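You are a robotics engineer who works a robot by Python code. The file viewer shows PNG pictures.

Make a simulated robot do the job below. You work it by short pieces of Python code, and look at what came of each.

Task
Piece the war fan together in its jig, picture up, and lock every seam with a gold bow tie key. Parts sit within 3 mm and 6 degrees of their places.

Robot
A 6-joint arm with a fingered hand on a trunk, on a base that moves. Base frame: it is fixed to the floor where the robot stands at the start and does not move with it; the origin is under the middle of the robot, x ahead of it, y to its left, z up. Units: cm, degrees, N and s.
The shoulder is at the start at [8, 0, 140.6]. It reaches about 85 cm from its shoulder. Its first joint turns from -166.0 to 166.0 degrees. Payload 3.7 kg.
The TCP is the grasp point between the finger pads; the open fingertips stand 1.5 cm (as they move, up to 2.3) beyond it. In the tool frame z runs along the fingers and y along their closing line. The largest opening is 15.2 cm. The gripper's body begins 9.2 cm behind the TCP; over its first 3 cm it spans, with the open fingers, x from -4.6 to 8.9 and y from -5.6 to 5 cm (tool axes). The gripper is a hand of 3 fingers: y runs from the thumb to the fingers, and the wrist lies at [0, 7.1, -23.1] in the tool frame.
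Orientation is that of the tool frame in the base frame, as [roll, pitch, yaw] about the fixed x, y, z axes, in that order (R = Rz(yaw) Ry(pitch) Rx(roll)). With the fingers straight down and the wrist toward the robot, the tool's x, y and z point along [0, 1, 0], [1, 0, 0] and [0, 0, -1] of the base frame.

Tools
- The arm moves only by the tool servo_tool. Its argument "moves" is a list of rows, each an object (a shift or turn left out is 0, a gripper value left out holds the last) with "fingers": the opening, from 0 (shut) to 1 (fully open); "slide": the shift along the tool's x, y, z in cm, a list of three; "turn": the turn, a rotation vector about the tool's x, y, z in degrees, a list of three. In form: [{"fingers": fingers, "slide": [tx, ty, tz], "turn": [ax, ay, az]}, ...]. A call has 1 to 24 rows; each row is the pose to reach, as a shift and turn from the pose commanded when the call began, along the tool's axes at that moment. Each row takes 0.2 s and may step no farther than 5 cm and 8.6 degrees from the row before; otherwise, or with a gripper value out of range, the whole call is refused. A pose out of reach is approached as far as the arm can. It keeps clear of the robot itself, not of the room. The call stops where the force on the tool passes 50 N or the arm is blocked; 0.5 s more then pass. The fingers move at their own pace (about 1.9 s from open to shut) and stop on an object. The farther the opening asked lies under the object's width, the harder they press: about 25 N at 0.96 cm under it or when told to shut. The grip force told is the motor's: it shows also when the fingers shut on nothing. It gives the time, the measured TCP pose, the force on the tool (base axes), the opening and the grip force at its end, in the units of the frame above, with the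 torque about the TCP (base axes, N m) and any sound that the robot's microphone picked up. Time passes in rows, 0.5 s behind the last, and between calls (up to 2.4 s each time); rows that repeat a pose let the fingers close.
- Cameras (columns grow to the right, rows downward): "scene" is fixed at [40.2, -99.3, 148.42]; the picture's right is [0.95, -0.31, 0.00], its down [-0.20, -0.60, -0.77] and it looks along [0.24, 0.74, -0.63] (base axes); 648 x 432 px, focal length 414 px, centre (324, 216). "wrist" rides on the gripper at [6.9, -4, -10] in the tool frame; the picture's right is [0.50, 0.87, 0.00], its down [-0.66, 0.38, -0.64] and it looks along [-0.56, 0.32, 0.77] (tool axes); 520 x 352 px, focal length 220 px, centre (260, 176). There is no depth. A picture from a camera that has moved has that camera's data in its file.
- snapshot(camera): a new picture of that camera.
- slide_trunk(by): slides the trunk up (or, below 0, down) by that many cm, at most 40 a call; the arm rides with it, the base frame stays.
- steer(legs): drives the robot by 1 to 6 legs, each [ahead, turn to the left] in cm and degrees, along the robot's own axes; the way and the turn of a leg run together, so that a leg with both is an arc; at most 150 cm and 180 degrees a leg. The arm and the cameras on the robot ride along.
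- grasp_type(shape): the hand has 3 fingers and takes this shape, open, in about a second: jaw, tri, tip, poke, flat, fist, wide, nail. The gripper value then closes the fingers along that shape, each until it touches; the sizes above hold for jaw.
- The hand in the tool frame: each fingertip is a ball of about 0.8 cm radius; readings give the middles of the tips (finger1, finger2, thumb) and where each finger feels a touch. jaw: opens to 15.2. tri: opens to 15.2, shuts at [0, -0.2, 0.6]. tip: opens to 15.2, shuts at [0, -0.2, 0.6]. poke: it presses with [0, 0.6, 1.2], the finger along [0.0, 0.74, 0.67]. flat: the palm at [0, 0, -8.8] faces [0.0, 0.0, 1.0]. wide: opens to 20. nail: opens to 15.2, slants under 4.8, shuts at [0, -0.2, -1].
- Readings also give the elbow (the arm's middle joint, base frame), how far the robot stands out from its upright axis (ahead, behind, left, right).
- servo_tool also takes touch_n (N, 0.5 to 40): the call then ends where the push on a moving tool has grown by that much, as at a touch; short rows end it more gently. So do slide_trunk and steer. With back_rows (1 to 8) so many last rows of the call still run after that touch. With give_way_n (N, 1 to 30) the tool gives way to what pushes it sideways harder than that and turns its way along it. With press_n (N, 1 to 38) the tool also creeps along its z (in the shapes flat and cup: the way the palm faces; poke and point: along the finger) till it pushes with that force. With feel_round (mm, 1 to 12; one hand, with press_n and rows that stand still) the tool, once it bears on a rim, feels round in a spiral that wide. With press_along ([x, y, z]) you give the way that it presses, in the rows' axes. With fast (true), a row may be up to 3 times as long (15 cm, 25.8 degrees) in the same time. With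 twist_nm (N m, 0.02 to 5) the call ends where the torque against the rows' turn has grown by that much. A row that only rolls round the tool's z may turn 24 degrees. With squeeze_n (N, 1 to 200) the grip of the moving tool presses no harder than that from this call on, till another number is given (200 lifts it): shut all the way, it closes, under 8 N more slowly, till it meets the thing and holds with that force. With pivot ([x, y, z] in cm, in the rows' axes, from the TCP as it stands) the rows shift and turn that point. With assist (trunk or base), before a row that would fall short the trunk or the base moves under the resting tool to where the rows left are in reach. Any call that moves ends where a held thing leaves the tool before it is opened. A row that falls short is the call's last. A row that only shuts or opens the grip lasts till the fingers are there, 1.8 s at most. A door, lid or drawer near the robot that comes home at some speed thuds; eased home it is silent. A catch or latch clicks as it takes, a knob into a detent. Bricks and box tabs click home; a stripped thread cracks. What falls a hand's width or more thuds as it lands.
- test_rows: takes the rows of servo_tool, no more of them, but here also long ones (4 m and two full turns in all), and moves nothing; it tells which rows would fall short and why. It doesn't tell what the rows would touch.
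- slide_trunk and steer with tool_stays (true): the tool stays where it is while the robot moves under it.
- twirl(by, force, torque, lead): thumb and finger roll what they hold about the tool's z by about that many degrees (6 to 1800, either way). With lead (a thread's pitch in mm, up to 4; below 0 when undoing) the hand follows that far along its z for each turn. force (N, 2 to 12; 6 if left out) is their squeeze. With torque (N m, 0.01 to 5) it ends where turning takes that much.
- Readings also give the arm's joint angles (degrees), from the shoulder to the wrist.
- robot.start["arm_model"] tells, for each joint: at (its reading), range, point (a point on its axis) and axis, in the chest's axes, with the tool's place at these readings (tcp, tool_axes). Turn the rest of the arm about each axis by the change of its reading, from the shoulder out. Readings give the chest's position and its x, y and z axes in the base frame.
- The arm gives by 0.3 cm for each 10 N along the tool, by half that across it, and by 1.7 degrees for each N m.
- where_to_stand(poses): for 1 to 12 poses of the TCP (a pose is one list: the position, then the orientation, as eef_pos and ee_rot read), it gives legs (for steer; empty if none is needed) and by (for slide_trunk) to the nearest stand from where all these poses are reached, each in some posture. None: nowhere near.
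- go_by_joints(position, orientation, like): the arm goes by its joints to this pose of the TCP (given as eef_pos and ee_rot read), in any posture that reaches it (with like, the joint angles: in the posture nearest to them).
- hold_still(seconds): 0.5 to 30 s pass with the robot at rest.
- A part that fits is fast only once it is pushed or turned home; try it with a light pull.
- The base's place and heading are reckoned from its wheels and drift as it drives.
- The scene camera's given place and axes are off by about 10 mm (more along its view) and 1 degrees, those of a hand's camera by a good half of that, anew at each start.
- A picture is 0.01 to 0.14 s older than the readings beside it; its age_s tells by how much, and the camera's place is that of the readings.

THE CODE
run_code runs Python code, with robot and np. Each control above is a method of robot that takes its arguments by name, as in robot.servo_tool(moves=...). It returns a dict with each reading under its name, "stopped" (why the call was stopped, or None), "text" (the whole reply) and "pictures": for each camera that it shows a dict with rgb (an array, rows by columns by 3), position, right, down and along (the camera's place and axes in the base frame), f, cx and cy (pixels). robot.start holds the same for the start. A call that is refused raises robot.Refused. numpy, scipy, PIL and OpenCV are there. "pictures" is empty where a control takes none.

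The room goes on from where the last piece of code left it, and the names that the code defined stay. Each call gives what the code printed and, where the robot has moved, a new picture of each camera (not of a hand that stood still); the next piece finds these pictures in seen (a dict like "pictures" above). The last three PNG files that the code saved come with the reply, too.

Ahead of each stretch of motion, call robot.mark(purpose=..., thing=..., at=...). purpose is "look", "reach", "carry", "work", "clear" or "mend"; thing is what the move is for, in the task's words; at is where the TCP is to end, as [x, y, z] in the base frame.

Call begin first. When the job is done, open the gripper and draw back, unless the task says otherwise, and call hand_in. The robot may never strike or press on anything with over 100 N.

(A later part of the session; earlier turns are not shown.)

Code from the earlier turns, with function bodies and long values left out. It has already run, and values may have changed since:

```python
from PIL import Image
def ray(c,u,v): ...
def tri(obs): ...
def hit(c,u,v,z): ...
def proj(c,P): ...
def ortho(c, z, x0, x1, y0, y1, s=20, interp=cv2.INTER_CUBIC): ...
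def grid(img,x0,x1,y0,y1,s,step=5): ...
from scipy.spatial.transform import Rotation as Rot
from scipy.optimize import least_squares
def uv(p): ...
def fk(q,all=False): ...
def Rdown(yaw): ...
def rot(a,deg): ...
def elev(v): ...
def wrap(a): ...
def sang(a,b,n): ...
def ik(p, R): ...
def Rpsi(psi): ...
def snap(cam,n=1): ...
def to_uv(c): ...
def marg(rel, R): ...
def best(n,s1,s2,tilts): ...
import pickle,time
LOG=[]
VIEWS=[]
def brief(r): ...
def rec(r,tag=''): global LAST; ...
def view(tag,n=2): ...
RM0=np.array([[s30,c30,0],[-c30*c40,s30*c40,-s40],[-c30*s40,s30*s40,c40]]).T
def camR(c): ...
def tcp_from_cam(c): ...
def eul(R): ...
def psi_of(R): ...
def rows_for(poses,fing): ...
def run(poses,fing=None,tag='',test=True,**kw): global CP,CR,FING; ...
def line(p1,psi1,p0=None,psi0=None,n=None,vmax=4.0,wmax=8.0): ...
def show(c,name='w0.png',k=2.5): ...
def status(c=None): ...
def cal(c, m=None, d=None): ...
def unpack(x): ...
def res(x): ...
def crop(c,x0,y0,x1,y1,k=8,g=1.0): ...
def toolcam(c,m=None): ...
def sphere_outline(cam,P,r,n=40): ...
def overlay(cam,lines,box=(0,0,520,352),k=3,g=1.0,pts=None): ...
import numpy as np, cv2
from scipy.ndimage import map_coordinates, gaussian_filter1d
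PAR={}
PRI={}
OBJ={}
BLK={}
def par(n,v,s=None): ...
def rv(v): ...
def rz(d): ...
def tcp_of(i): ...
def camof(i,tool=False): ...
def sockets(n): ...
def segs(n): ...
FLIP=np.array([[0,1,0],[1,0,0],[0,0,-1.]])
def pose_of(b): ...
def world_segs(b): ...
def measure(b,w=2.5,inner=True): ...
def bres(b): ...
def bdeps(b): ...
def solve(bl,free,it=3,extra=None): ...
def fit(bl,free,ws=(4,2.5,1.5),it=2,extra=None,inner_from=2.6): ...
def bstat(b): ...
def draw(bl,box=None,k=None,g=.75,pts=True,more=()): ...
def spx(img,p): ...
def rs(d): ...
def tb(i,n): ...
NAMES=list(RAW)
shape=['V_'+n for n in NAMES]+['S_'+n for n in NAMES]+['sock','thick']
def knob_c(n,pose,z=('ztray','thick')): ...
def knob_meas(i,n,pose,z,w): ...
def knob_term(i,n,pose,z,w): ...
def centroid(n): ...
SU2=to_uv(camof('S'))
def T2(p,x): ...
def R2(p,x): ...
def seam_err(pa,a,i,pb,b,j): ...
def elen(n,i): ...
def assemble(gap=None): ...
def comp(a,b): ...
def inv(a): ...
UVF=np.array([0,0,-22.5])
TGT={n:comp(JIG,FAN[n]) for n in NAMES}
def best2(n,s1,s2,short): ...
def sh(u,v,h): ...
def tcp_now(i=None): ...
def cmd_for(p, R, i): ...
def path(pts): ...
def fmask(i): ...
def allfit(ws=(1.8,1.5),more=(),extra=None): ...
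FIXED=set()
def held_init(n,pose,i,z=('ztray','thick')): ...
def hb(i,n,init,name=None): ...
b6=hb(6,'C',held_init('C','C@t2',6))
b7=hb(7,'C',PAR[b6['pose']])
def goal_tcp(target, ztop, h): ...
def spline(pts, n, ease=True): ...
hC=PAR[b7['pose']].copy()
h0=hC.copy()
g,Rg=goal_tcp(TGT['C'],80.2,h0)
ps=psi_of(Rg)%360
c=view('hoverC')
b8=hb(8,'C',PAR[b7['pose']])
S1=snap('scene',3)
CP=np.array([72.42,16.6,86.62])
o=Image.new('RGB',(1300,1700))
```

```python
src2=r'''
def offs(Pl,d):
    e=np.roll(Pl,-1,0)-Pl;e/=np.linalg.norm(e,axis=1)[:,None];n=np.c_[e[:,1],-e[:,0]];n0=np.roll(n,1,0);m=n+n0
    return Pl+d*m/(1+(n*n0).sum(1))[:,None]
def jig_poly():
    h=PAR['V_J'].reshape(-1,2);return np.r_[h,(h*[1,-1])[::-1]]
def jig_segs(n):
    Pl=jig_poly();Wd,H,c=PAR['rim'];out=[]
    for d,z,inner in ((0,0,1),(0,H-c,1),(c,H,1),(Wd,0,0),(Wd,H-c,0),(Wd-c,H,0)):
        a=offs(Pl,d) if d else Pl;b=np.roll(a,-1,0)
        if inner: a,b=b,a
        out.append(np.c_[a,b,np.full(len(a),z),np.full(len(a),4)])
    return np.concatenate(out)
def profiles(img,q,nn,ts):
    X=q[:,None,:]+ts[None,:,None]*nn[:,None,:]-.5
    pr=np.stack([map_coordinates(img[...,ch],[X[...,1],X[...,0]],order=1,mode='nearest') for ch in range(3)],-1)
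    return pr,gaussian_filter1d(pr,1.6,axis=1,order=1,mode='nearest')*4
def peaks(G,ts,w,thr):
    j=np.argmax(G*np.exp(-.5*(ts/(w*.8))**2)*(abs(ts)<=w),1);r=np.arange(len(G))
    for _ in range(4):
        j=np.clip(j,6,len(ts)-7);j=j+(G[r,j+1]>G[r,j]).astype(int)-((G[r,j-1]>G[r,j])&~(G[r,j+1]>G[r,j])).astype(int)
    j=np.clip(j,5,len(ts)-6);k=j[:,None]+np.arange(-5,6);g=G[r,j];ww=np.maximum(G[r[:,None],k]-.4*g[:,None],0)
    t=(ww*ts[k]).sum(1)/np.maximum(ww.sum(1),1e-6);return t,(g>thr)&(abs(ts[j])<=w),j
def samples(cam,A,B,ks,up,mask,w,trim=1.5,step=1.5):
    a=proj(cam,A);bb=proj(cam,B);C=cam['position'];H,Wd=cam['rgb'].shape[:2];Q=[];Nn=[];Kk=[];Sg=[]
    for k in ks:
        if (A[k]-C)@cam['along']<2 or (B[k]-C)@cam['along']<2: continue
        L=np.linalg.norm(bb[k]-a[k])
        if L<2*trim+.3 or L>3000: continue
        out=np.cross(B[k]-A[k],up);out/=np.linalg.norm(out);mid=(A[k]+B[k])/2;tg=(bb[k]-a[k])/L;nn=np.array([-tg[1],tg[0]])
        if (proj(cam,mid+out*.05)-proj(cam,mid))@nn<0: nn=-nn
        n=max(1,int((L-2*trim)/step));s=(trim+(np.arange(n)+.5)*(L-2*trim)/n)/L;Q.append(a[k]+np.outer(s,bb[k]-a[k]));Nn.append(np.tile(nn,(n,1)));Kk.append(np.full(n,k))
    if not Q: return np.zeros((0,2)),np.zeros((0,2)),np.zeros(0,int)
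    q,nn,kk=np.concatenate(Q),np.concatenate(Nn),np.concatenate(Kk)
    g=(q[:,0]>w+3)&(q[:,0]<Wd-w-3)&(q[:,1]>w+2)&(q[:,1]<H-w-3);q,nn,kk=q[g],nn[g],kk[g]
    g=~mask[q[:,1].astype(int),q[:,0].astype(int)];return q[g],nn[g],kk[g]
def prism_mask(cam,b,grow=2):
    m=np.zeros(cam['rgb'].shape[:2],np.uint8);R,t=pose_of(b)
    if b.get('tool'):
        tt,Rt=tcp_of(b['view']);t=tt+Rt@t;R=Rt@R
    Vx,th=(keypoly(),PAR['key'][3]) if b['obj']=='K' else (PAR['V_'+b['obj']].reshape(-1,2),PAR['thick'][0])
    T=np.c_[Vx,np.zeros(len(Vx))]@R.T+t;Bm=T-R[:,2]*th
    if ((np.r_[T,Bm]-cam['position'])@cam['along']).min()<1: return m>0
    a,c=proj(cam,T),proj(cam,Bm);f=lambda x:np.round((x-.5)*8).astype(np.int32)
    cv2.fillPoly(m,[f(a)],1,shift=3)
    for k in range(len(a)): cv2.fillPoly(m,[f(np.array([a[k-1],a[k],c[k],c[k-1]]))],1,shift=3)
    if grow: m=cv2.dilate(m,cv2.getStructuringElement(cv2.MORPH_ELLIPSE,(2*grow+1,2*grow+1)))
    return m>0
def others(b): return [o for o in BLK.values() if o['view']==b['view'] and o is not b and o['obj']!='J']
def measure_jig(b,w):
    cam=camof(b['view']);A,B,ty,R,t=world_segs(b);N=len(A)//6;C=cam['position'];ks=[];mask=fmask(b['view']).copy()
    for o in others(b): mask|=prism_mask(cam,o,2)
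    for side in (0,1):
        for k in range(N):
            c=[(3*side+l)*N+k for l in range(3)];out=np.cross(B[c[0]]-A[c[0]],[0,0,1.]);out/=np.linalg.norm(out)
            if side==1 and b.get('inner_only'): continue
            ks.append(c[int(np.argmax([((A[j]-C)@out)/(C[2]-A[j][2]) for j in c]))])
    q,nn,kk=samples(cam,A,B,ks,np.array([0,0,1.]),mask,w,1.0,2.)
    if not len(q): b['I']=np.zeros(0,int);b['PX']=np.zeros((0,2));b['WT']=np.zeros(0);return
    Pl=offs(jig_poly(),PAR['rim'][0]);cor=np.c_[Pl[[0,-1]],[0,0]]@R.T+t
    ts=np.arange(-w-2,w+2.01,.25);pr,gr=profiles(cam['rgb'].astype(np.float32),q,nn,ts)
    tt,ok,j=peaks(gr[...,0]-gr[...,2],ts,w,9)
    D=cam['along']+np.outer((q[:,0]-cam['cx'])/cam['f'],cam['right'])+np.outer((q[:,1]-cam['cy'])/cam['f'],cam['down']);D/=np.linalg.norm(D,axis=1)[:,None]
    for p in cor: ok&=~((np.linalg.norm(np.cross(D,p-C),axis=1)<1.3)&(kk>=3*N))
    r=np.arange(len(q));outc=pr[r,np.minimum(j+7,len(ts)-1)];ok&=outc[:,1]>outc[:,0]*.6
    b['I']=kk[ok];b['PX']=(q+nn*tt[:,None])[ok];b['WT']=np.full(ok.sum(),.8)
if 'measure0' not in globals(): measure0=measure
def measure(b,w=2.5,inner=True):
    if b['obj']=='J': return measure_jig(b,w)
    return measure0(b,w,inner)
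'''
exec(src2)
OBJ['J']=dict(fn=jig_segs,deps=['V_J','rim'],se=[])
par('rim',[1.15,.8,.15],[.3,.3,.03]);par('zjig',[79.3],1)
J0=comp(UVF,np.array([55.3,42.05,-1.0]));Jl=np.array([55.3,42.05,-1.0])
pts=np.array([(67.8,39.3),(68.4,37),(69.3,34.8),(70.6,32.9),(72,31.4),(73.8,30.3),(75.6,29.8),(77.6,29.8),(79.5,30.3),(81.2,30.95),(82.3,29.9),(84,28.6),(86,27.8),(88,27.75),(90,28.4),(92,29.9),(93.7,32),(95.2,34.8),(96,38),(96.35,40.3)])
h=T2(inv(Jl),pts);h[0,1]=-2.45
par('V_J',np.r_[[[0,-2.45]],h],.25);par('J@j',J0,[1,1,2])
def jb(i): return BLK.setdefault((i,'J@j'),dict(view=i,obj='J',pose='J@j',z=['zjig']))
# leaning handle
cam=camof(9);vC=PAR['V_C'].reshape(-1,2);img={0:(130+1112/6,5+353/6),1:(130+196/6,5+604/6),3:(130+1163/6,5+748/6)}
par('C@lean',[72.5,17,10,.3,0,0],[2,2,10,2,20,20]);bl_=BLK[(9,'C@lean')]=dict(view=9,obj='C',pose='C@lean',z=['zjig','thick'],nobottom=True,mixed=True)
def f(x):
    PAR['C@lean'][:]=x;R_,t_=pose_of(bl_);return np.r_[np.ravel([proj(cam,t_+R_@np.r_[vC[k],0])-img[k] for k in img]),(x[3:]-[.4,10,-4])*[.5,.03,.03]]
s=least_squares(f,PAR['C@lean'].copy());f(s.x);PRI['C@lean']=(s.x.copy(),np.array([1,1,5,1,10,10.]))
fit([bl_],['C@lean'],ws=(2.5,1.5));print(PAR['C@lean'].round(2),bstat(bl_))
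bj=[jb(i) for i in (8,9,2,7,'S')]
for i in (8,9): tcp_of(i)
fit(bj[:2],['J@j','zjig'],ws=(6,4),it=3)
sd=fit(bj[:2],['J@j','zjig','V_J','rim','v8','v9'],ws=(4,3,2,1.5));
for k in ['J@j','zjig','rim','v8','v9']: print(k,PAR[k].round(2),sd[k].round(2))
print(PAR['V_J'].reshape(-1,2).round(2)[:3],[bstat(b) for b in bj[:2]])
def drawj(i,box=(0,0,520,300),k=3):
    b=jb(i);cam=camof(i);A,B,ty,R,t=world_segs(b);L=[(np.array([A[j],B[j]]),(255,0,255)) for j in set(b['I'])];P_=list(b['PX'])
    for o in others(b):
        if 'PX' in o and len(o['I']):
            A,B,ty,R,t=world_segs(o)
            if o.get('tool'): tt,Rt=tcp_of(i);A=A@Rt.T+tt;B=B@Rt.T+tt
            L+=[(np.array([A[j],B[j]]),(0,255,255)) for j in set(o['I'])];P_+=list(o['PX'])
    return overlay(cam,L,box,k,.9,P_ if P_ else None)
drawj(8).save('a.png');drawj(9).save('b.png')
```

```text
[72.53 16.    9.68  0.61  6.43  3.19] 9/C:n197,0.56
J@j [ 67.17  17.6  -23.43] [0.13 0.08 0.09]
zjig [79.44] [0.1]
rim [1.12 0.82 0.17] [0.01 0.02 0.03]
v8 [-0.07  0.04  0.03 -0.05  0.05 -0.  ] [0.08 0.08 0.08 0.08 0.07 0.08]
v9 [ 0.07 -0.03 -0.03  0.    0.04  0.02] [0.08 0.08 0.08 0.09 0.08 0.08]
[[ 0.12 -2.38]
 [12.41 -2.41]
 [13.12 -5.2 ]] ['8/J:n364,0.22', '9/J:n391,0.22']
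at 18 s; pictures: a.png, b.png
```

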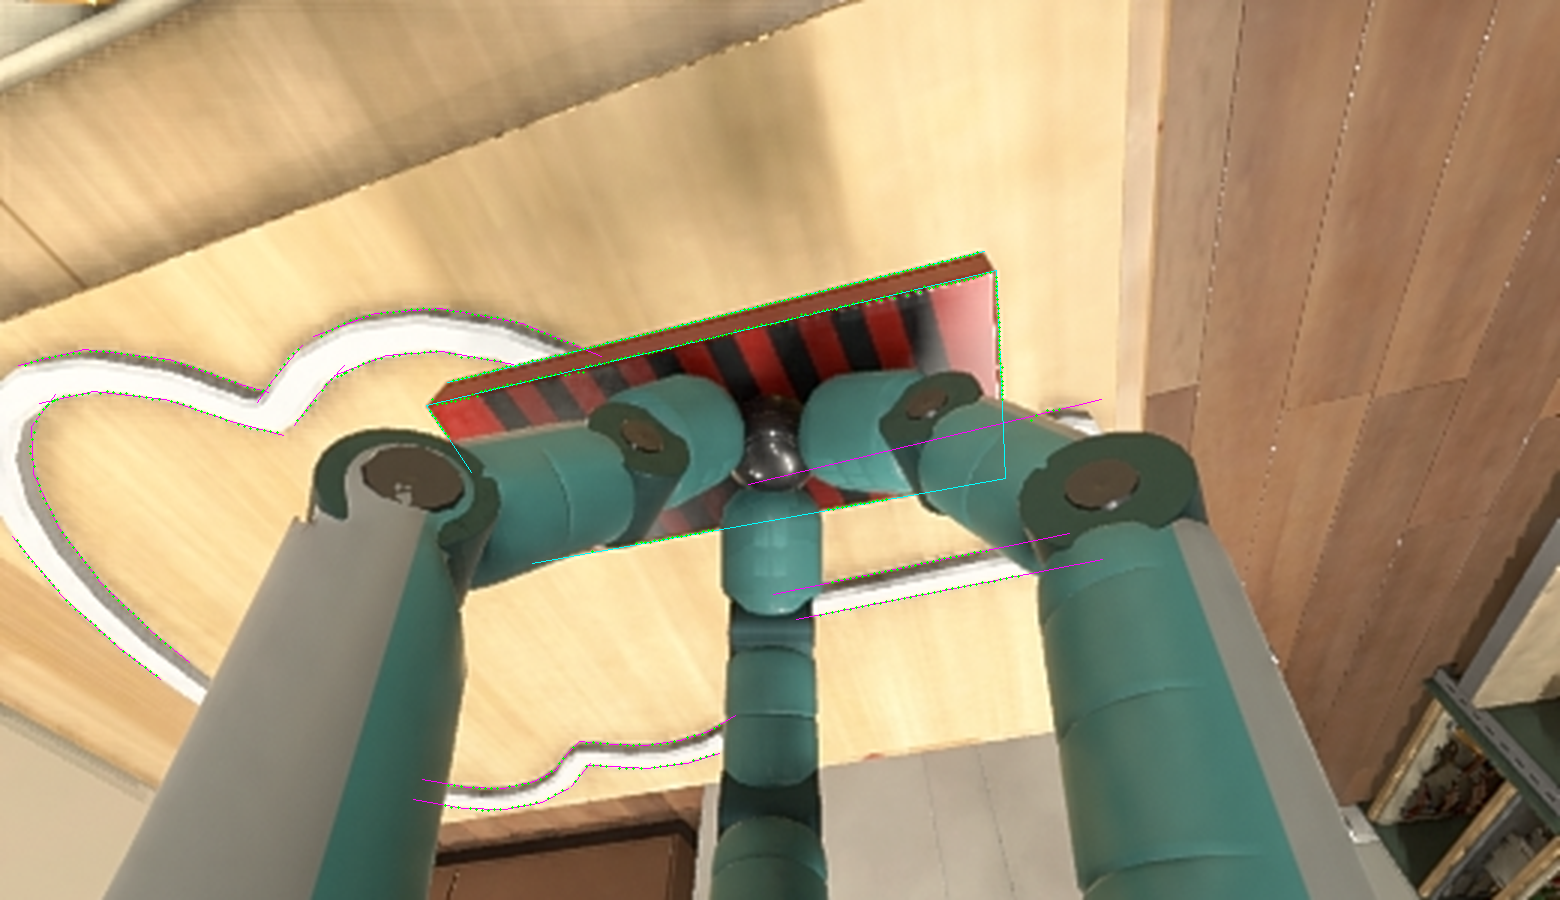

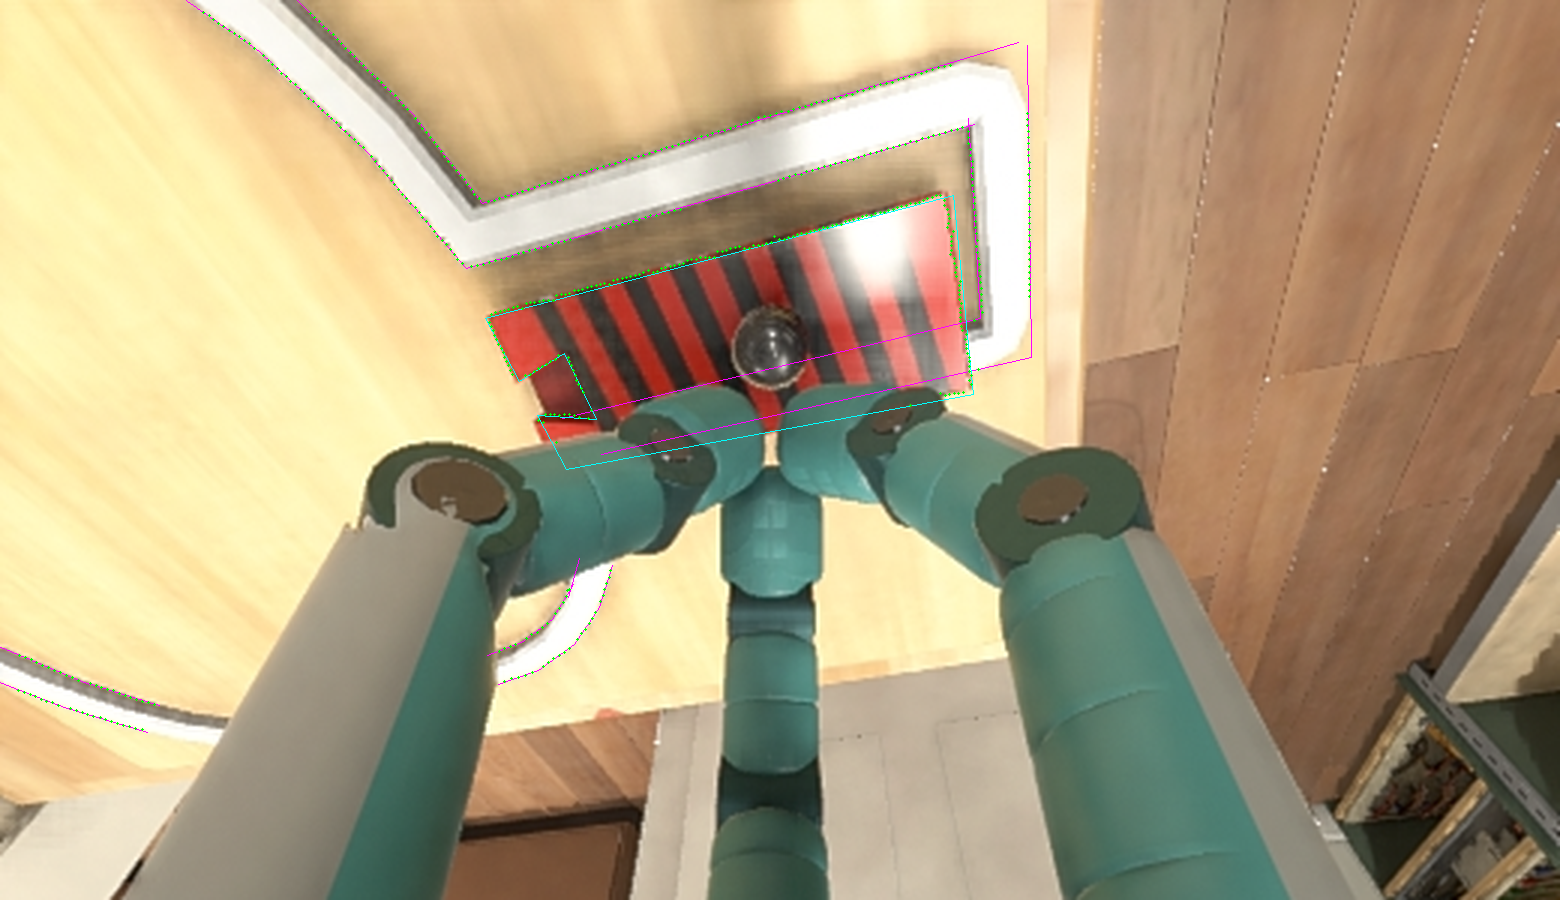

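```python
src3=r'''
if 'TEX' not in globals(): TEX={}
if 'segs0' not in globals(): segs0=segs
def segs(n):
    s=segs0(n)
    if n in TEX:
        T=TEX[n];d=np.c_[-T[:,3],T[:,2]]*.2
        s=np.r_[s,np.c_[T[:,:2]-d,T[:,:2]+d,np.zeros(len(T)),5+T[:,4]]]
    return s
def pix_rays(cam,q):
    D=cam['along']+np.outer((q[:,0]-cam['cx'])/cam['f'],cam['right'])+np.outer((q[:,1]-cam['cy'])/cam['f'],cam['down']);return D/np.linalg.norm(D,axis=1)[:,None]
def wpose(b):
    R,t=pose_of(b)
    if b.get('tool'):
        tt,Rt=tcp_of(b['view']);return Rt@R,tt+Rt@t
    return R,t
def occl_mask(b):
    mask=fmask(b['view']).copy();cam=camof(b['view']);z=wpose(b)[1][2]
    for o in others(b):
        R,t=wpose(o)
        if t[2]>z+.4: mask|=prism_mask(cam,o,2)
    if 'xmask' in b: mask|=b['xmask']
    return mask
def knob_free(b,cam,q,R,t):
    ok=np.ones(len(q),bool)
    if 'K_'+b['obj'] in PAR:
        D=pix_rays(cam,q);kp=t+R@np.r_[PAR['K_'+b['obj']],0]
        for h in (0,.4,.8): ok&=np.linalg.norm(np.cross(D,kp+R[:,2]*h-cam['position']),axis=1)>1.15
    return ok
def measure_piece(b,w,inner):
    cam=camof(b['view'],b.get('tool',False));A,B,ty,R,t=world_segs(b);up=R[:,2];C=cam['position'];mask=occl_mask(b);img=cam['rgb'].astype(np.float32)
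    mid=(A+B)/2;out=np.cross(B-A,up);out/=np.linalg.norm(out,axis=1)[:,None];front=((C-mid)*out).sum(1)>0
    ts=np.arange(-w-2,w+2.01,.25);I=[];PX=[];WT=[];mixed=b.get('mixed');N=len(PAR['V_'+b['obj']])//2
    scale=cam['f']/max(2,np.linalg.norm(t-C))
    wid=abs(((C-mid)*out).sum(1)/((C-mid)@up))*PAR['thick'][0]*scale*.8
    def go(sel,fn,thr,wt,trim=1.5,step=1.5):
        q,nn,kk=samples(cam,A,B,np.where(sel)[0],up,mask,w,trim,step)
        if not len(q): return
        pr,gr=profiles(img,q,nn,ts);tt,ok,j=peaks(fn(gr),ts,w,thr);ok&=knob_free(b,cam,q,R,t)
        I.append(kk[ok]);PX.append((q+nn*tt[:,None])[ok]);WT.append(np.full(ok.sum(),wt))
    if not mixed:
        go(((ty==2)&front)|((ty==0)&~front),lambda g:np.where(g[...,1]>0,np.maximum(g[...,2],0)+.3*g[...,1],g[...,2]*.6),20,1.)
        if inner: go((ty==0)&front&(wid>2.5),lambda g:np.sqrt((g**2).sum(-1)),14,.35)
    else:
        go(ty==0,lambda g:np.maximum(g[...,1]-g[...,0],0),32,.5)
    if inner or mixed: go((ty==1)&(~front|(wid>1.2)|True),lambda g:np.sqrt((g**2).sum(-1)),14,.6)
    if (w<scale*.33 or w<2.1) and not b.get('notex') and scale>5:
        go(ty==5,lambda g:g[...,0]-g[...,1],16,.9,0.,99.);go(ty==6,lambda g:g[...,1]-g[...,2],16,.9,0.,99.)
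    b['I']=np.concatenate(I) if I else np.zeros(0,int);b['PX']=np.concatenate(PX) if I else np.zeros((0,2));b['WT']=np.concatenate(WT) if I else np.zeros(0)
def measure(b,w=2.5,inner=True):
    if b['obj']=='J': return measure_jig(b,w)
    if b['obj']=='K': return measure_key(b,w,inner)
    return measure_piece(b,w,inner)
def make_tex(n,bl=None):
    # stripe edgelets from the closest views that show each spot
    bl=[b for b in BLK.values() if b['obj']==n and b['view']!='S' and not b.get('off') and not b.get('mixed')] if bl is None else bl
    Vx=PAR['V_'+n].reshape(-1,2);s=25;lo=Vx.min(0)-.5;hi=Vx.max(0)+.5;xs=np.arange(lo[0],hi[0],1/s);ys=np.arange(lo[1],hi[1],1/s);X,Y=np.meshgrid(xs,ys)
    m=np.zeros(X.shape,np.uint8);cv2.fillPoly(m,[np.round((Vx-lo)*s).astype(np.int32)],1);w0,w1,dp=PAR['sock'][:3]
    for c,t,nn in sockets(n): cv2.fillPoly(m,[np.round((np.array([c-w0*t-.2*nn,c-w1*t+dp*nn,c+w1*t+dp*nn,c+w0*t-.2*nn])-lo)*s).astype(np.int32)],0)
    inside=cv2.distanceTransform(m,cv2.DIST_L2,5)>.3*s;cand=[]
    for b in bl:
        cam=camof(b['view'],b.get('tool',False));R,t=pose_of(b);P3=np.stack([X,Y,0*X],-1)@R.T+t
        if ((P3-cam['position'])@cam['along']).min()<2: continue
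        q=proj(cam,P3).astype(np.float32);im=cv2.remap(cam['rgb'].astype(np.float32),q[...,0]-.5,q[...,1]-.5,cv2.INTER_CUBIC)
        vis=cv2.remap((~occl_mask(b)).astype(np.uint8),q[...,0]-.5,q[...,1]-.5,cv2.INTER_NEAREST)>0
        vis&=knob_free(b,cam,q.reshape(-1,2),R,t).reshape(X.shape)&(im.min(-1)<170);vis=cv2.erode(vis.astype(np.uint8),np.ones((7,7),np.uint8))>0
        d=np.linalg.norm(P3-cam['position'],axis=-1);qual=cam['f']/d*np.sqrt(abs((P3-cam['position'])@R[:,2])/d)
        for ch,F in enumerate((im[...,0]-im[...,1],im[...,1]-im[...,2])):
            F=cv2.GaussianBlur(F,(0,0),1.3);gy,gx=np.gradient(F);G=np.hypot(gx,gy)+1e-6;nx,ny=gx/G,gy/G;jj,ii=np.meshgrid(np.arange(len(xs)),np.arange(len(ys)))
            Gp=map_coordinates(G,[ii+ny,jj+nx],order=1);Gm=map_coordinates(G,[ii-ny,jj-nx],order=1)
            k=(G>=Gp)&(G>=Gm)&(G*s/qual>22)&vis&inside&(qual>4.2);o=(.5*(Gm-Gp)/np.minimum(Gm-2*G+Gp,-1e-6))[k]
            sx,sy=cv2.GaussianBlur(gx,(0,0),2)[k],cv2.GaussianBlur(gy,(0,0),2)[k];L=np.hypot(sx,sy)
            cand.append(np.c_[X[k]+o*nx[k]/s,Y[k]+o*ny[k]/s,sx/L,sy/L,np.full(k.sum(),ch),qual[k]])
    c=np.concatenate(cand);c=c[np.argsort(-c[:,5]-np.random.RandomState(0).rand(len(c))*.5)];keep=[]
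    while len(c):
        e=c[0];keep.append(e[:5]);c=c[~((np.hypot(*(c[:,:2]-e[:2]).T)<.3)&(c[:,4]==e[4])&(c[:,2:4]@e[2:4]>0))]
    TEX[n]=np.array(keep)
    for b in BLK.values():
        if b['obj']==n: b['I']=np.zeros(0,int);b['PX']=np.zeros((0,2));b['WT']=np.zeros(0)
    return len(keep)
def drawv(i,box=(0,0,520,300),k=3,g=.8):
    cam=camof(i);L=[];P_=[]
    for o in BLK.values():
        if o['view']!=i or 'I' not in o or not len(o['I']): continue
        A,B,ty,R,t=world_segs(o)
        if o.get('tool'): tt,Rt=tcp_of(i);A=A@Rt.T+tt;B=B@Rt.T+tt
        js=set(o['I'])|(set(np.where(ty<2)[0]) if o['obj']!='J' else set())
        L+=[(np.array([A[j],B[j]]),(255,0,255) if o['obj']=='J' else (0,255,255)) for j in js if min((A[j]-cam['position'])@cam['along'],(B[j]-cam['position'])@cam['along'])>2];P_+=list(o['PX'])
    return overlay(cam,L,box,k,g,P_ if P_ else None)
'''
exec(src3)
for i in (2,7,'S'): BLK.pop((i,'J@j'))
shape=shape+['V_J','rim']
PRI['V_J']=(PAR['V_J'].copy(),np.full(len(PAR['V_J']),.2));FIXED.add('J@j');bl_['off']=True
t0=time.time();sd,bl=allfit(more=['zjig']);print(time.time()-t0)
print([ (n,make_tex(n)) for n in NAMES]);bl_['off']=False
fit([bl_],['C@lean'],ws=(3,3,2,1.5,1.5));print(PAR['C@lean'].round(2),bstat(bl_))
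for k in ['mount','ztray','zjig','thick','sock','rim']: print(k,PAR[k].round(3),sd[k].round(3))
print(PAR['V_C'].reshape(-1,2),elen('C',0))
drawv(9,(130,20,370,170),6).save('a.png')
```

```text
4.50795578956604
[('E', 175), ('F', 203), ('G', 172), ('H', 165), ('A', 215), ('B', 124), ('D', 85), ('C', 157)]
[72.54 16.09  8.7   0.19 12.4  -5.27] 9/C:n187,0.16
mount [-0.38   0.313  0.008 -0.41  -0.836  0.579  0.02 ] [0.043 0.044 0.132 0.052 0.059 0.053 0.119]
ztray [77.991] [0.139]
zjig [79.421] [0.16]
thick [1.051] [0.006]
sock [0.534 0.975 1.648] [0.008 0.009 0.006]
rim [1.126 0.815 0.164] [0.01  0.022 0.025]
[[-5.07957695  0.7912363 ]
 [ 4.83400197 -5.4317116 ]
 [ 7.31639033 -1.49371093]
 [-2.59620305  4.74957256]] 4.65511559874818
at 18 s; pictures: a.png
```

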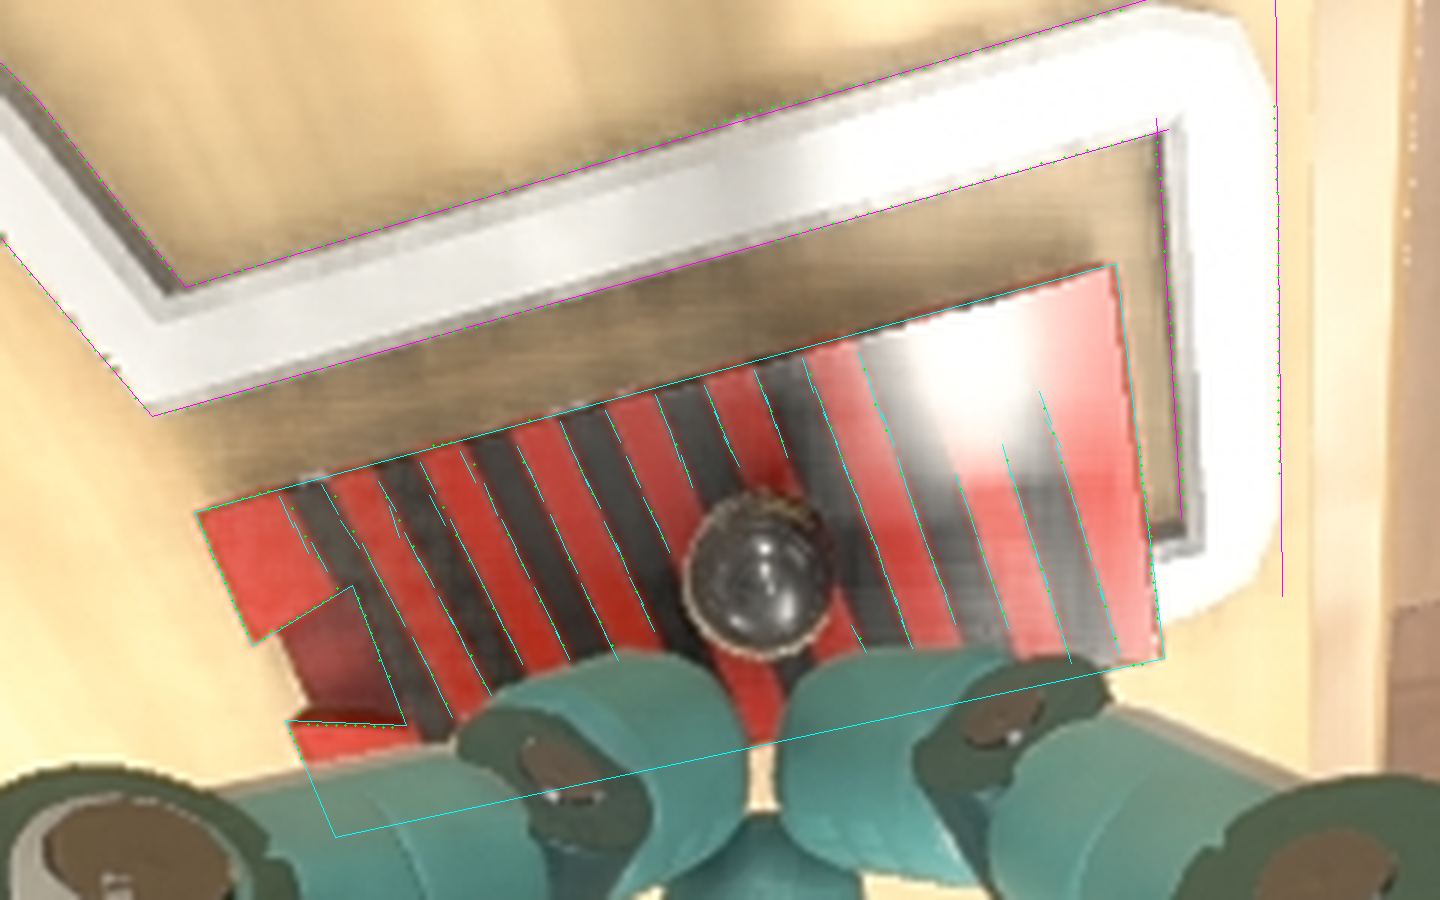

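```python
def lean_term():
    R_,t_=pose_of(bl_);v=np.c_[PAR['V_C'].reshape(-1,2)[:2],-np.full(2,PAR['thick'][0])]@R_.T+t_
    return (v[:,2]-PAR['zjig'][0])/.03
EXTRA=[(lean_term,['C@lean','zjig','thick'])]
sd,bl=allfit(more=['zjig'],extra=EXTRA)
for k in ['mount','ztray','zjig','thick','rim','C@lean','v8','v9']: print(k,PAR[k].round(3),sd[k].round(3))
print(PAR['V_J'].reshape(-1,2)[:2])
GRIP=np.array([-.42,.03,0])   # fingers' middle in my calibrated tool frame
Rc,tc=pose_of(bl_);kb=tc+Rc@np.r_[PAR['K_C'],0];nrm=Rc[:,2]
Rg=rv([PAR['C@lean'][4],PAR['C@lean'][5],0])@Rpsi(293)
robot.mark(purpose='mend',thing='handle piece that slipped from the fingers',at=list(kb+nrm*1.5))
r=rec(robot.grasp_type(shape='nail'),'nail');brief(r)
p,R=cmd_for(kb+nrm*4.6-Rg@GRIP,Rg,9);print(kb,p)
run(path([(p+nrm*.5,R,4),(p,R,4)]),fing=[.85,.7,.55,.42,.3,.22,.22,.22],tag='overC2');c=view('overC2');status(c);show(c,'w0.png')
S1=snap('scene',3);crop(S1,265,85,345,165,14,.7).save('b.png')
```

```text
mount [-0.383  0.321  0.008 -0.365 -0.829  0.591 -0.009] [0.037 0.037 0.131 0.041 0.04  0.035 0.074]
ztray [77.988] [0.137]
zjig [79.318] [0.154]
thick [1.05] [0.006]
rim [1.137 0.813 0.165] [0.009 0.022 0.025]
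C@lean [72.47  16.101  8.275  0.354  9.986 -4.307] [0.056 0.037 0.237 0.038 1.045 0.466]
v8 [-0.149  0.026 -0.    -0.024  0.044  0.011] [0.062 0.052 0.075 0.076 0.066 0.063]
v9 [-0.017 -0.029 -0.     0.001  0.121 -0.011] [0.056 0.041 0.075 0.092 0.071 0.063]
[[ 0.03671345 -2.39506984]
 [12.4379136  -2.42937823]]
t 19.4 pos [72.27, 16.43, 86.72] rot [179.9, 0.4, -156.9] F [0.4, -0.2, 0.4] T [0.0, 0.03, -0.01] w 14.31 gf 0.1 stop None
  tips [[7.04, 4.16, 0.69], [-7.14, 4.11, 0.73], [0.05, -8.09, 0.75]] q [-42.5, 21.7, 0.0, 74.8, -39.9, -103.4, -83.7] chest [27.52, -1.19, 140.67]
[72.62172666 16.41471446 80.78868475] [71.83749786 15.32648341 85.2769949 ]
t 21.7 pos [71.7, 15.33, 85.16] rot [172.6, 7.7, -157.4] F [-0.2, 0.1, 0.6] T [0.0, 0.02, -0.06] w 4.4 gf 4.2 stop None
  tips [[2.2, 1.26, -0.94], [-2.34, 1.34, -0.87], [-0.03, -2.73, -0.92]] q [-38.3, 12.8, 0.0, 86.3, -33.7, -96.4, -82.7] chest [27.53, -1.18, 140.67]
  view 10 camTCP [71.83 15.33 85.27] [ 172.59    7.9  -157.42] cmd [71.84 15.33 85.28] [ 172.52    7.96 -157.44]
at 22 s; pictures: scene, wrist, w0.png, b.png
```

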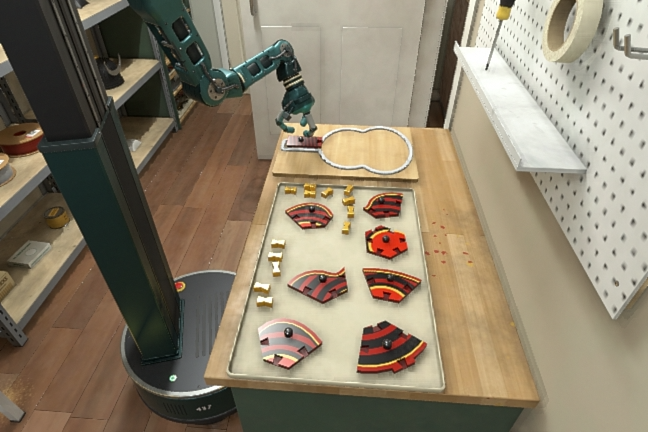

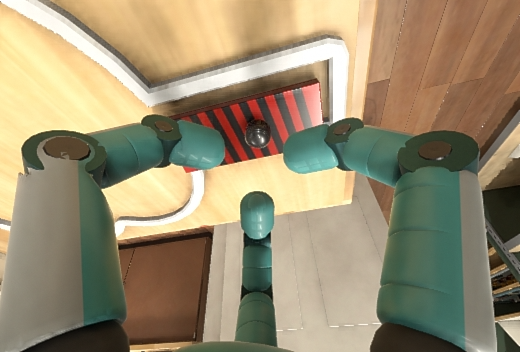

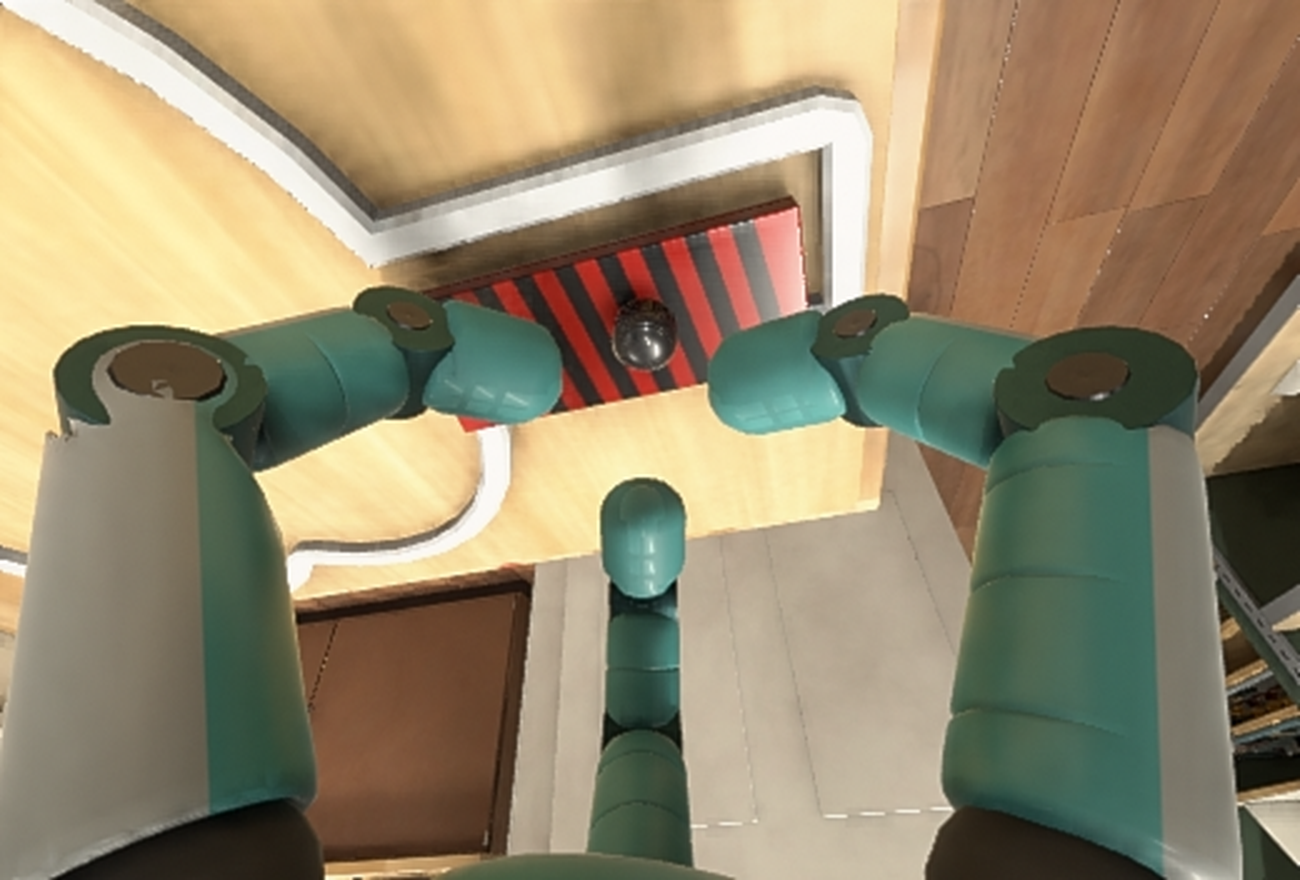

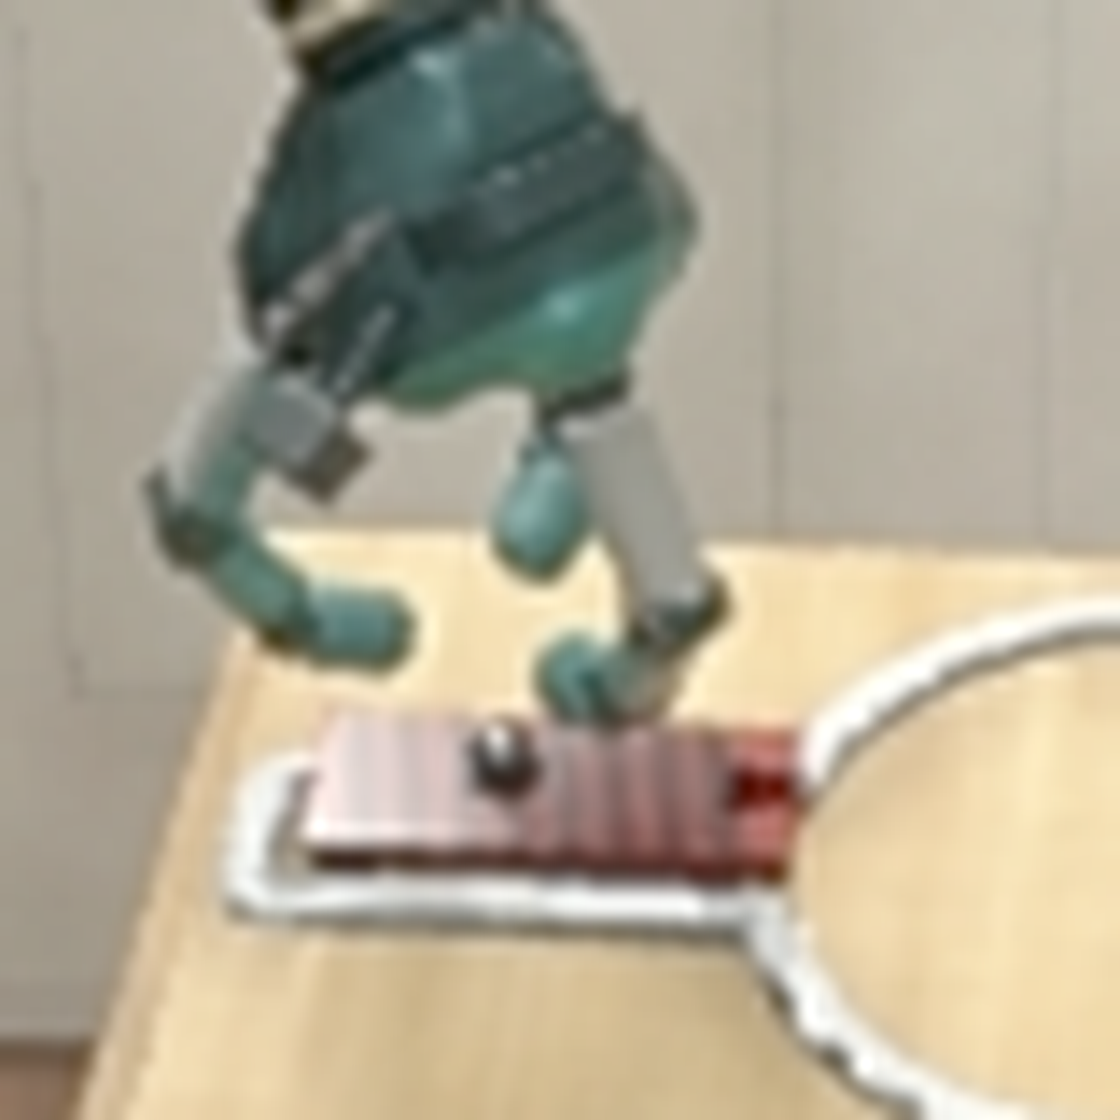

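```python
jb(10);b10=BLK[(10,'C@lean')]=dict(view=10,obj='C',pose='C@lean',z=['zjig','thick'],mixed=True);tcp_of(10)
fit([jb(10),b10],['v10'],ws=(3,2));sd,bl=allfit(more=['zjig'],extra=EXTRA)
for k in ['mount','ztray','zjig','C@lean','v8','v9','v10']: print(k,PAR[k].round(3),sd[k].round(3))
print(bstat(jb(10)),bstat(b10),PAR['V_J'].reshape(-1,2)[:2])
Rc,tc=pose_of(bl_);kb=tc+Rc@np.r_[PAR['K_C'],0];nrm=Rc[:,2];t,Rt=tcp_of(10);print('knob in tool',Rt.T@(kb-t),Rt.T@nrm)
Rg=rv(np.array([PAR['C@lean'][4],PAR['C@lean'][5],0])*.85)@Rpsi(293)
p,R=cmd_for(kb-Rg@GRIP,Rg,10)
ps=path([(p+nrm*1.4,R,5),(p-nrm*.3,R,9)])
r=run(ps,tag='touchC2',touch_n=2.5);c=view('touchC2');status(c);print(r.get('touch'));show(c,'w0.png')
print('height over piece',(tcp_from_cam(c)[0]-kb)@nrm)
S1=snap('scene',3);crop(S1,265,95,345,165,14,.7).save('b.png')
```

```text
mount [-0.379  0.328  0.017 -0.351 -0.829  0.588 -0.018] [0.036 0.036 0.128 0.04  0.039 0.034 0.074]
ztray [77.978] [0.134]
zjig [79.303] [0.143]
C@lean [72.483 16.09   8.398  0.381 10.901 -4.66 ] [0.048 0.029 0.175 0.027 0.655 0.31 ]
v8 [-0.175  0.004  0.026 -0.006  0.049  0.017] [0.055 0.05  0.064 0.073 0.064 0.062]
v9 [ 0.004 -0.046  0.024  0.027  0.154  0.032] [0.047 0.037 0.06  0.084 0.058 0.052]
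v10 [-0.053  0.062 -0.05  -0.096  0.002 -0.033] [0.048 0.042 0.06  0.071 0.059 0.052]
10/J:n436,0.22 10/C:n112,0.13 [[ 0.05127903 -2.40016971]
 [12.4628176  -2.41983993]]
knob in tool [-0.56027308  0.01923764  4.57227515] [ 0.01182123 -0.01623363 -0.99979834]
STOPPED stopped in row 13: the force on the tool changed by as much as was asked; the commanded pose now lies on the row's line, as far along as the tool got
t 25.3 pos [72.11, 16.2, 81.27] rot [173.0, 7.3, -157.3] F [-0.1, -0.7, 0.7] T [-0.01, 0.01, 0.0] w 3.32 gf 0.1 stop stopped in row 13: the force on the tool changed by as much as was asked; the commanded pose now lies on the row's line, as far along as the tool got
  tips [[2.1, 1.27, -0.97], [-2.17, 1.3, -1.0], [-0.02, -2.55, -1.02]] q [-39.0, 15.3, 0.0, 73.8, -33.7, -88.8, -76.8] chest [27.53, -1.19, 140.66]
  view 11 camTCP [72.38 16.23 81.16] [ 173.02    7.51 -157.47] cmd [71.84 15.33 85.28] [ 172.52    7.96 -157.44]
[None, [-1.92, 1.33, -0.23], None]
height over piece 0.39706676225776577
at 25 s; pictures: scene, wrist, w0.png, b.png
```

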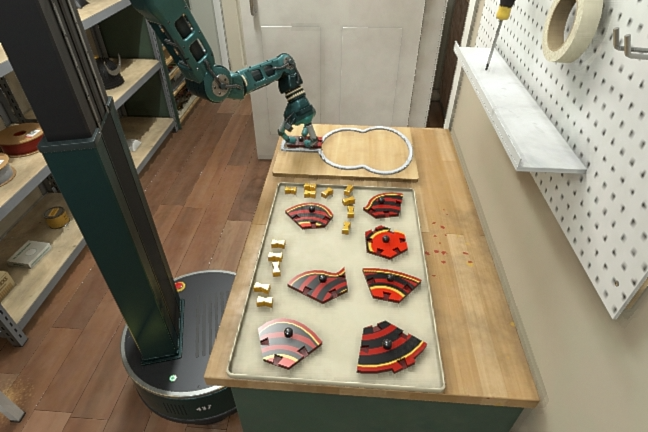

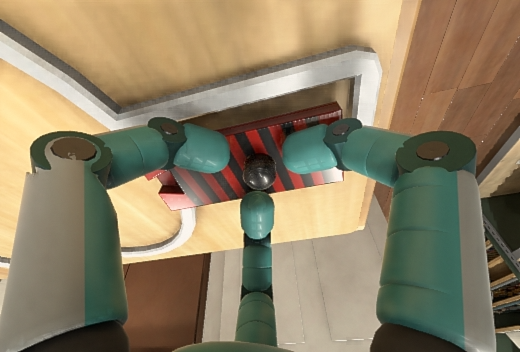

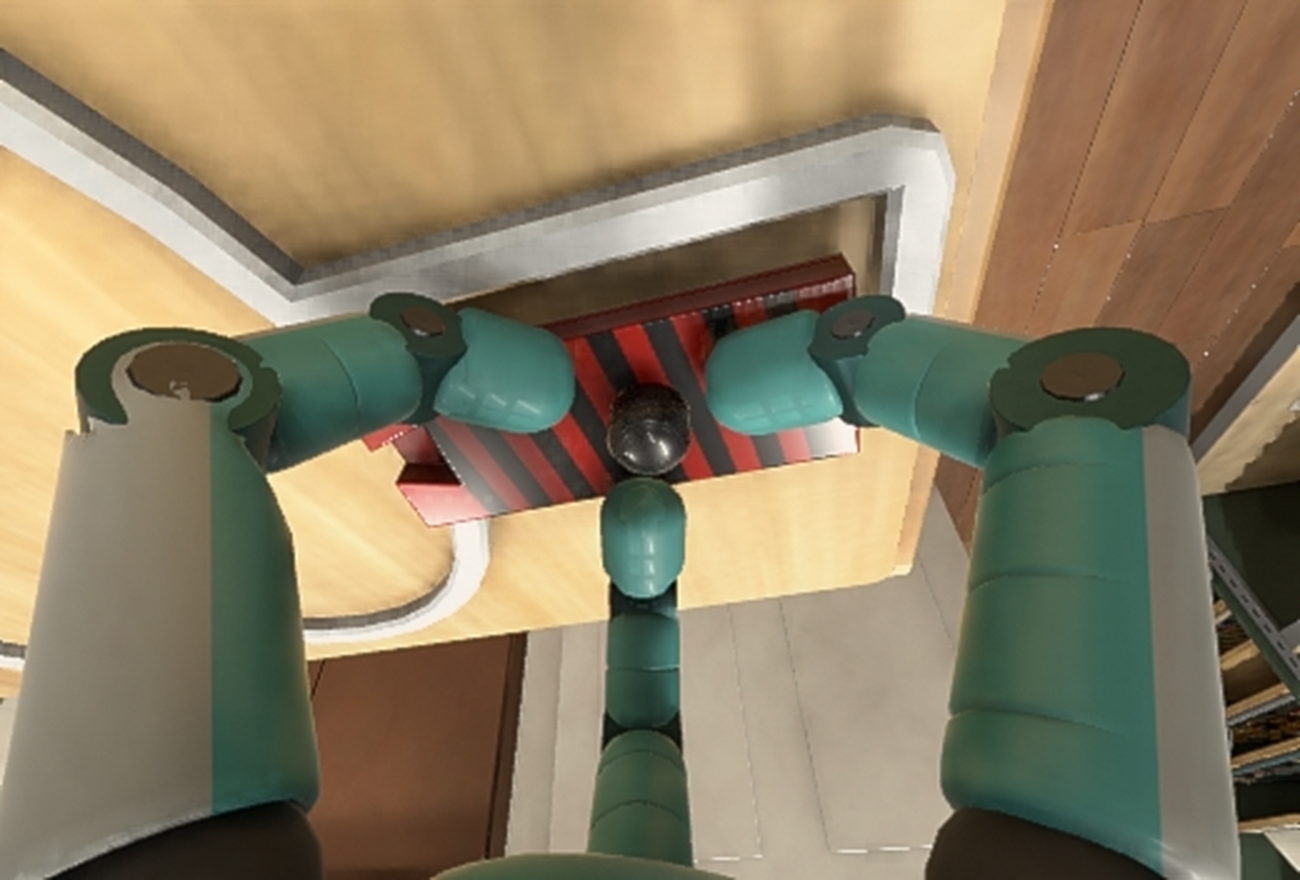

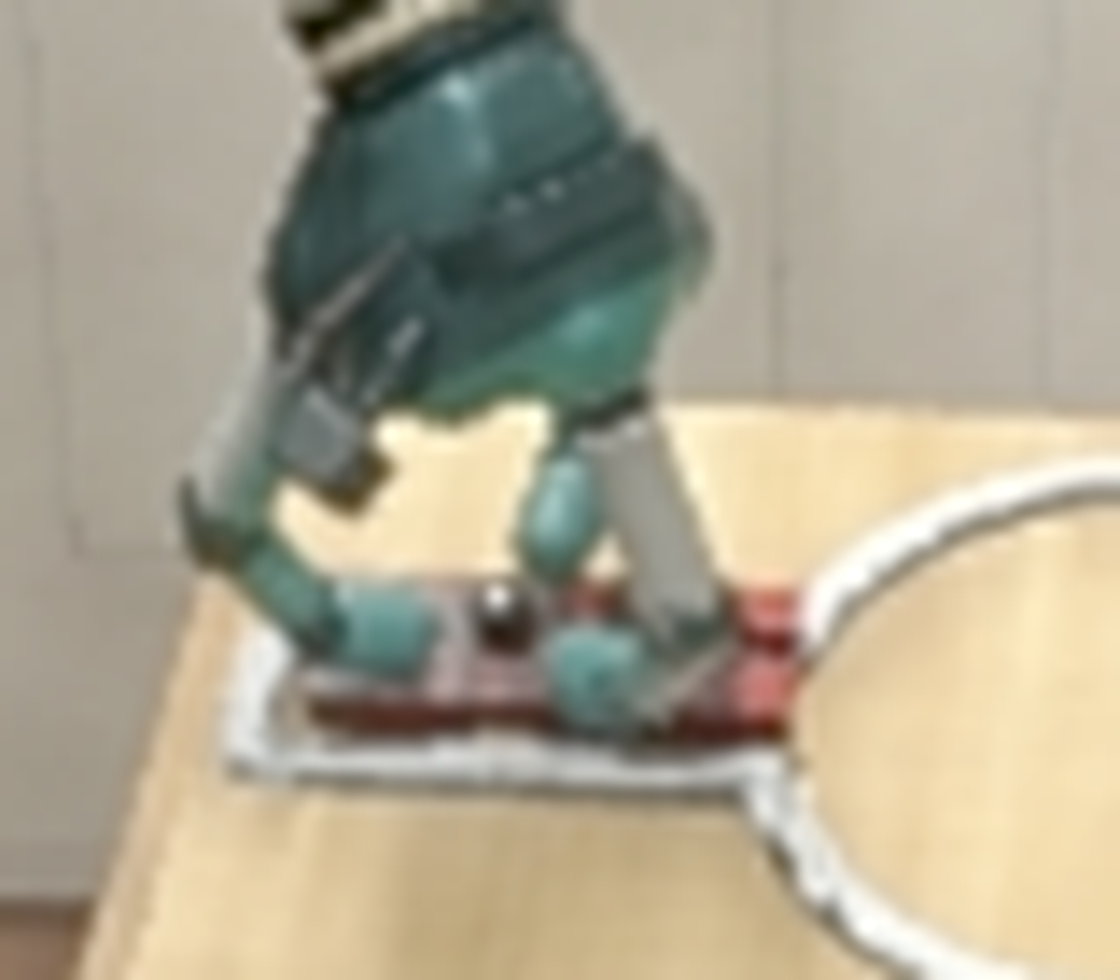

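```python
CP=p+nrm*.40;CR=R
tcp_of(11);par('C@lean2',PAR['C@lean'],[1,1,5,1,10,10]);b11=BLK[(11,'C@lean2')]=dict(view=11,obj='C',pose='C@lean2',z=['zjig','thick'],mixed=True)
fit([jb(11)],['v11'],ws=(4,3,2,1.5));sd=fit([b11],['C@lean2'],ws=(5,4,3,2,1.5));print(PAR['v11'].round(2),PAR['C@lean'].round(2),PAR['C@lean2'].round(2),sd['C@lean2'].round(2),bstat(jb(11)),bstat(b11))
Rc,tc=pose_of(b11);t,Rt=tcp_of(11);kb=tc+Rc@np.r_[PAR['K_C'],0];print('knob',Rt.T@(kb-t),'normal',Rt.T@Rc[:,2])
v=(np.c_[PAR['V_C'].reshape(-1,2),np.zeros(4)]@Rc.T+tc-t)@Rt;print(v)
tp=np.array([-1.92,1.33,-.23]);e=(v[3]-v[2])/np.linalg.norm(v[3]-v[2]);print('nearest on far edge',v[2]+e*((tp-v[2])@e))
cam=toolcam(VIEWS[11],np.r_[RM0.T@PAR['mount'][:3],PAR['mount'][3:6]])
L=[(sphere_outline(cam,np.array(q),.8),(255,255,0)) for q in LAST['fingertips']]+[(sphere_outline(cam,np.array(q)+[-.42,.03,.55],.8),(255,0,255)) for q in LAST['fingertips']]
overlay(cam,L,(150,100,370,250),6,.8).save('b.png');drawv(11,(130,60,390,230),5).save('a.png')
```

```text
[-0.06 -0.02 -0.14 -0.05  0.04  0.06] [72.48 16.09  8.4   0.38 10.9  -4.66] [72.51 16.17  9.13  0.48 11.45 -4.74] [0.02 0.03 0.32 0.05 0.98 0.53] 11/J:n348,0.09 11/C:n99,0.20
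knob [-0.40436356  0.10851032  0.17783131] normal [ 0.02406337 -0.03078235 -0.99923641]
[[ 4.59414668  1.86941738  0.24395797]
 [-3.52578576 -6.56591523  0.30827347]
 [-6.88336309 -3.34086575  0.12806663]
 [ 1.23016011  5.10395952  0.06330435]]
nearest on far edge [-2.16615819  1.56895828  0.09041382]
at 25 s; pictures: b.png, a.png
```

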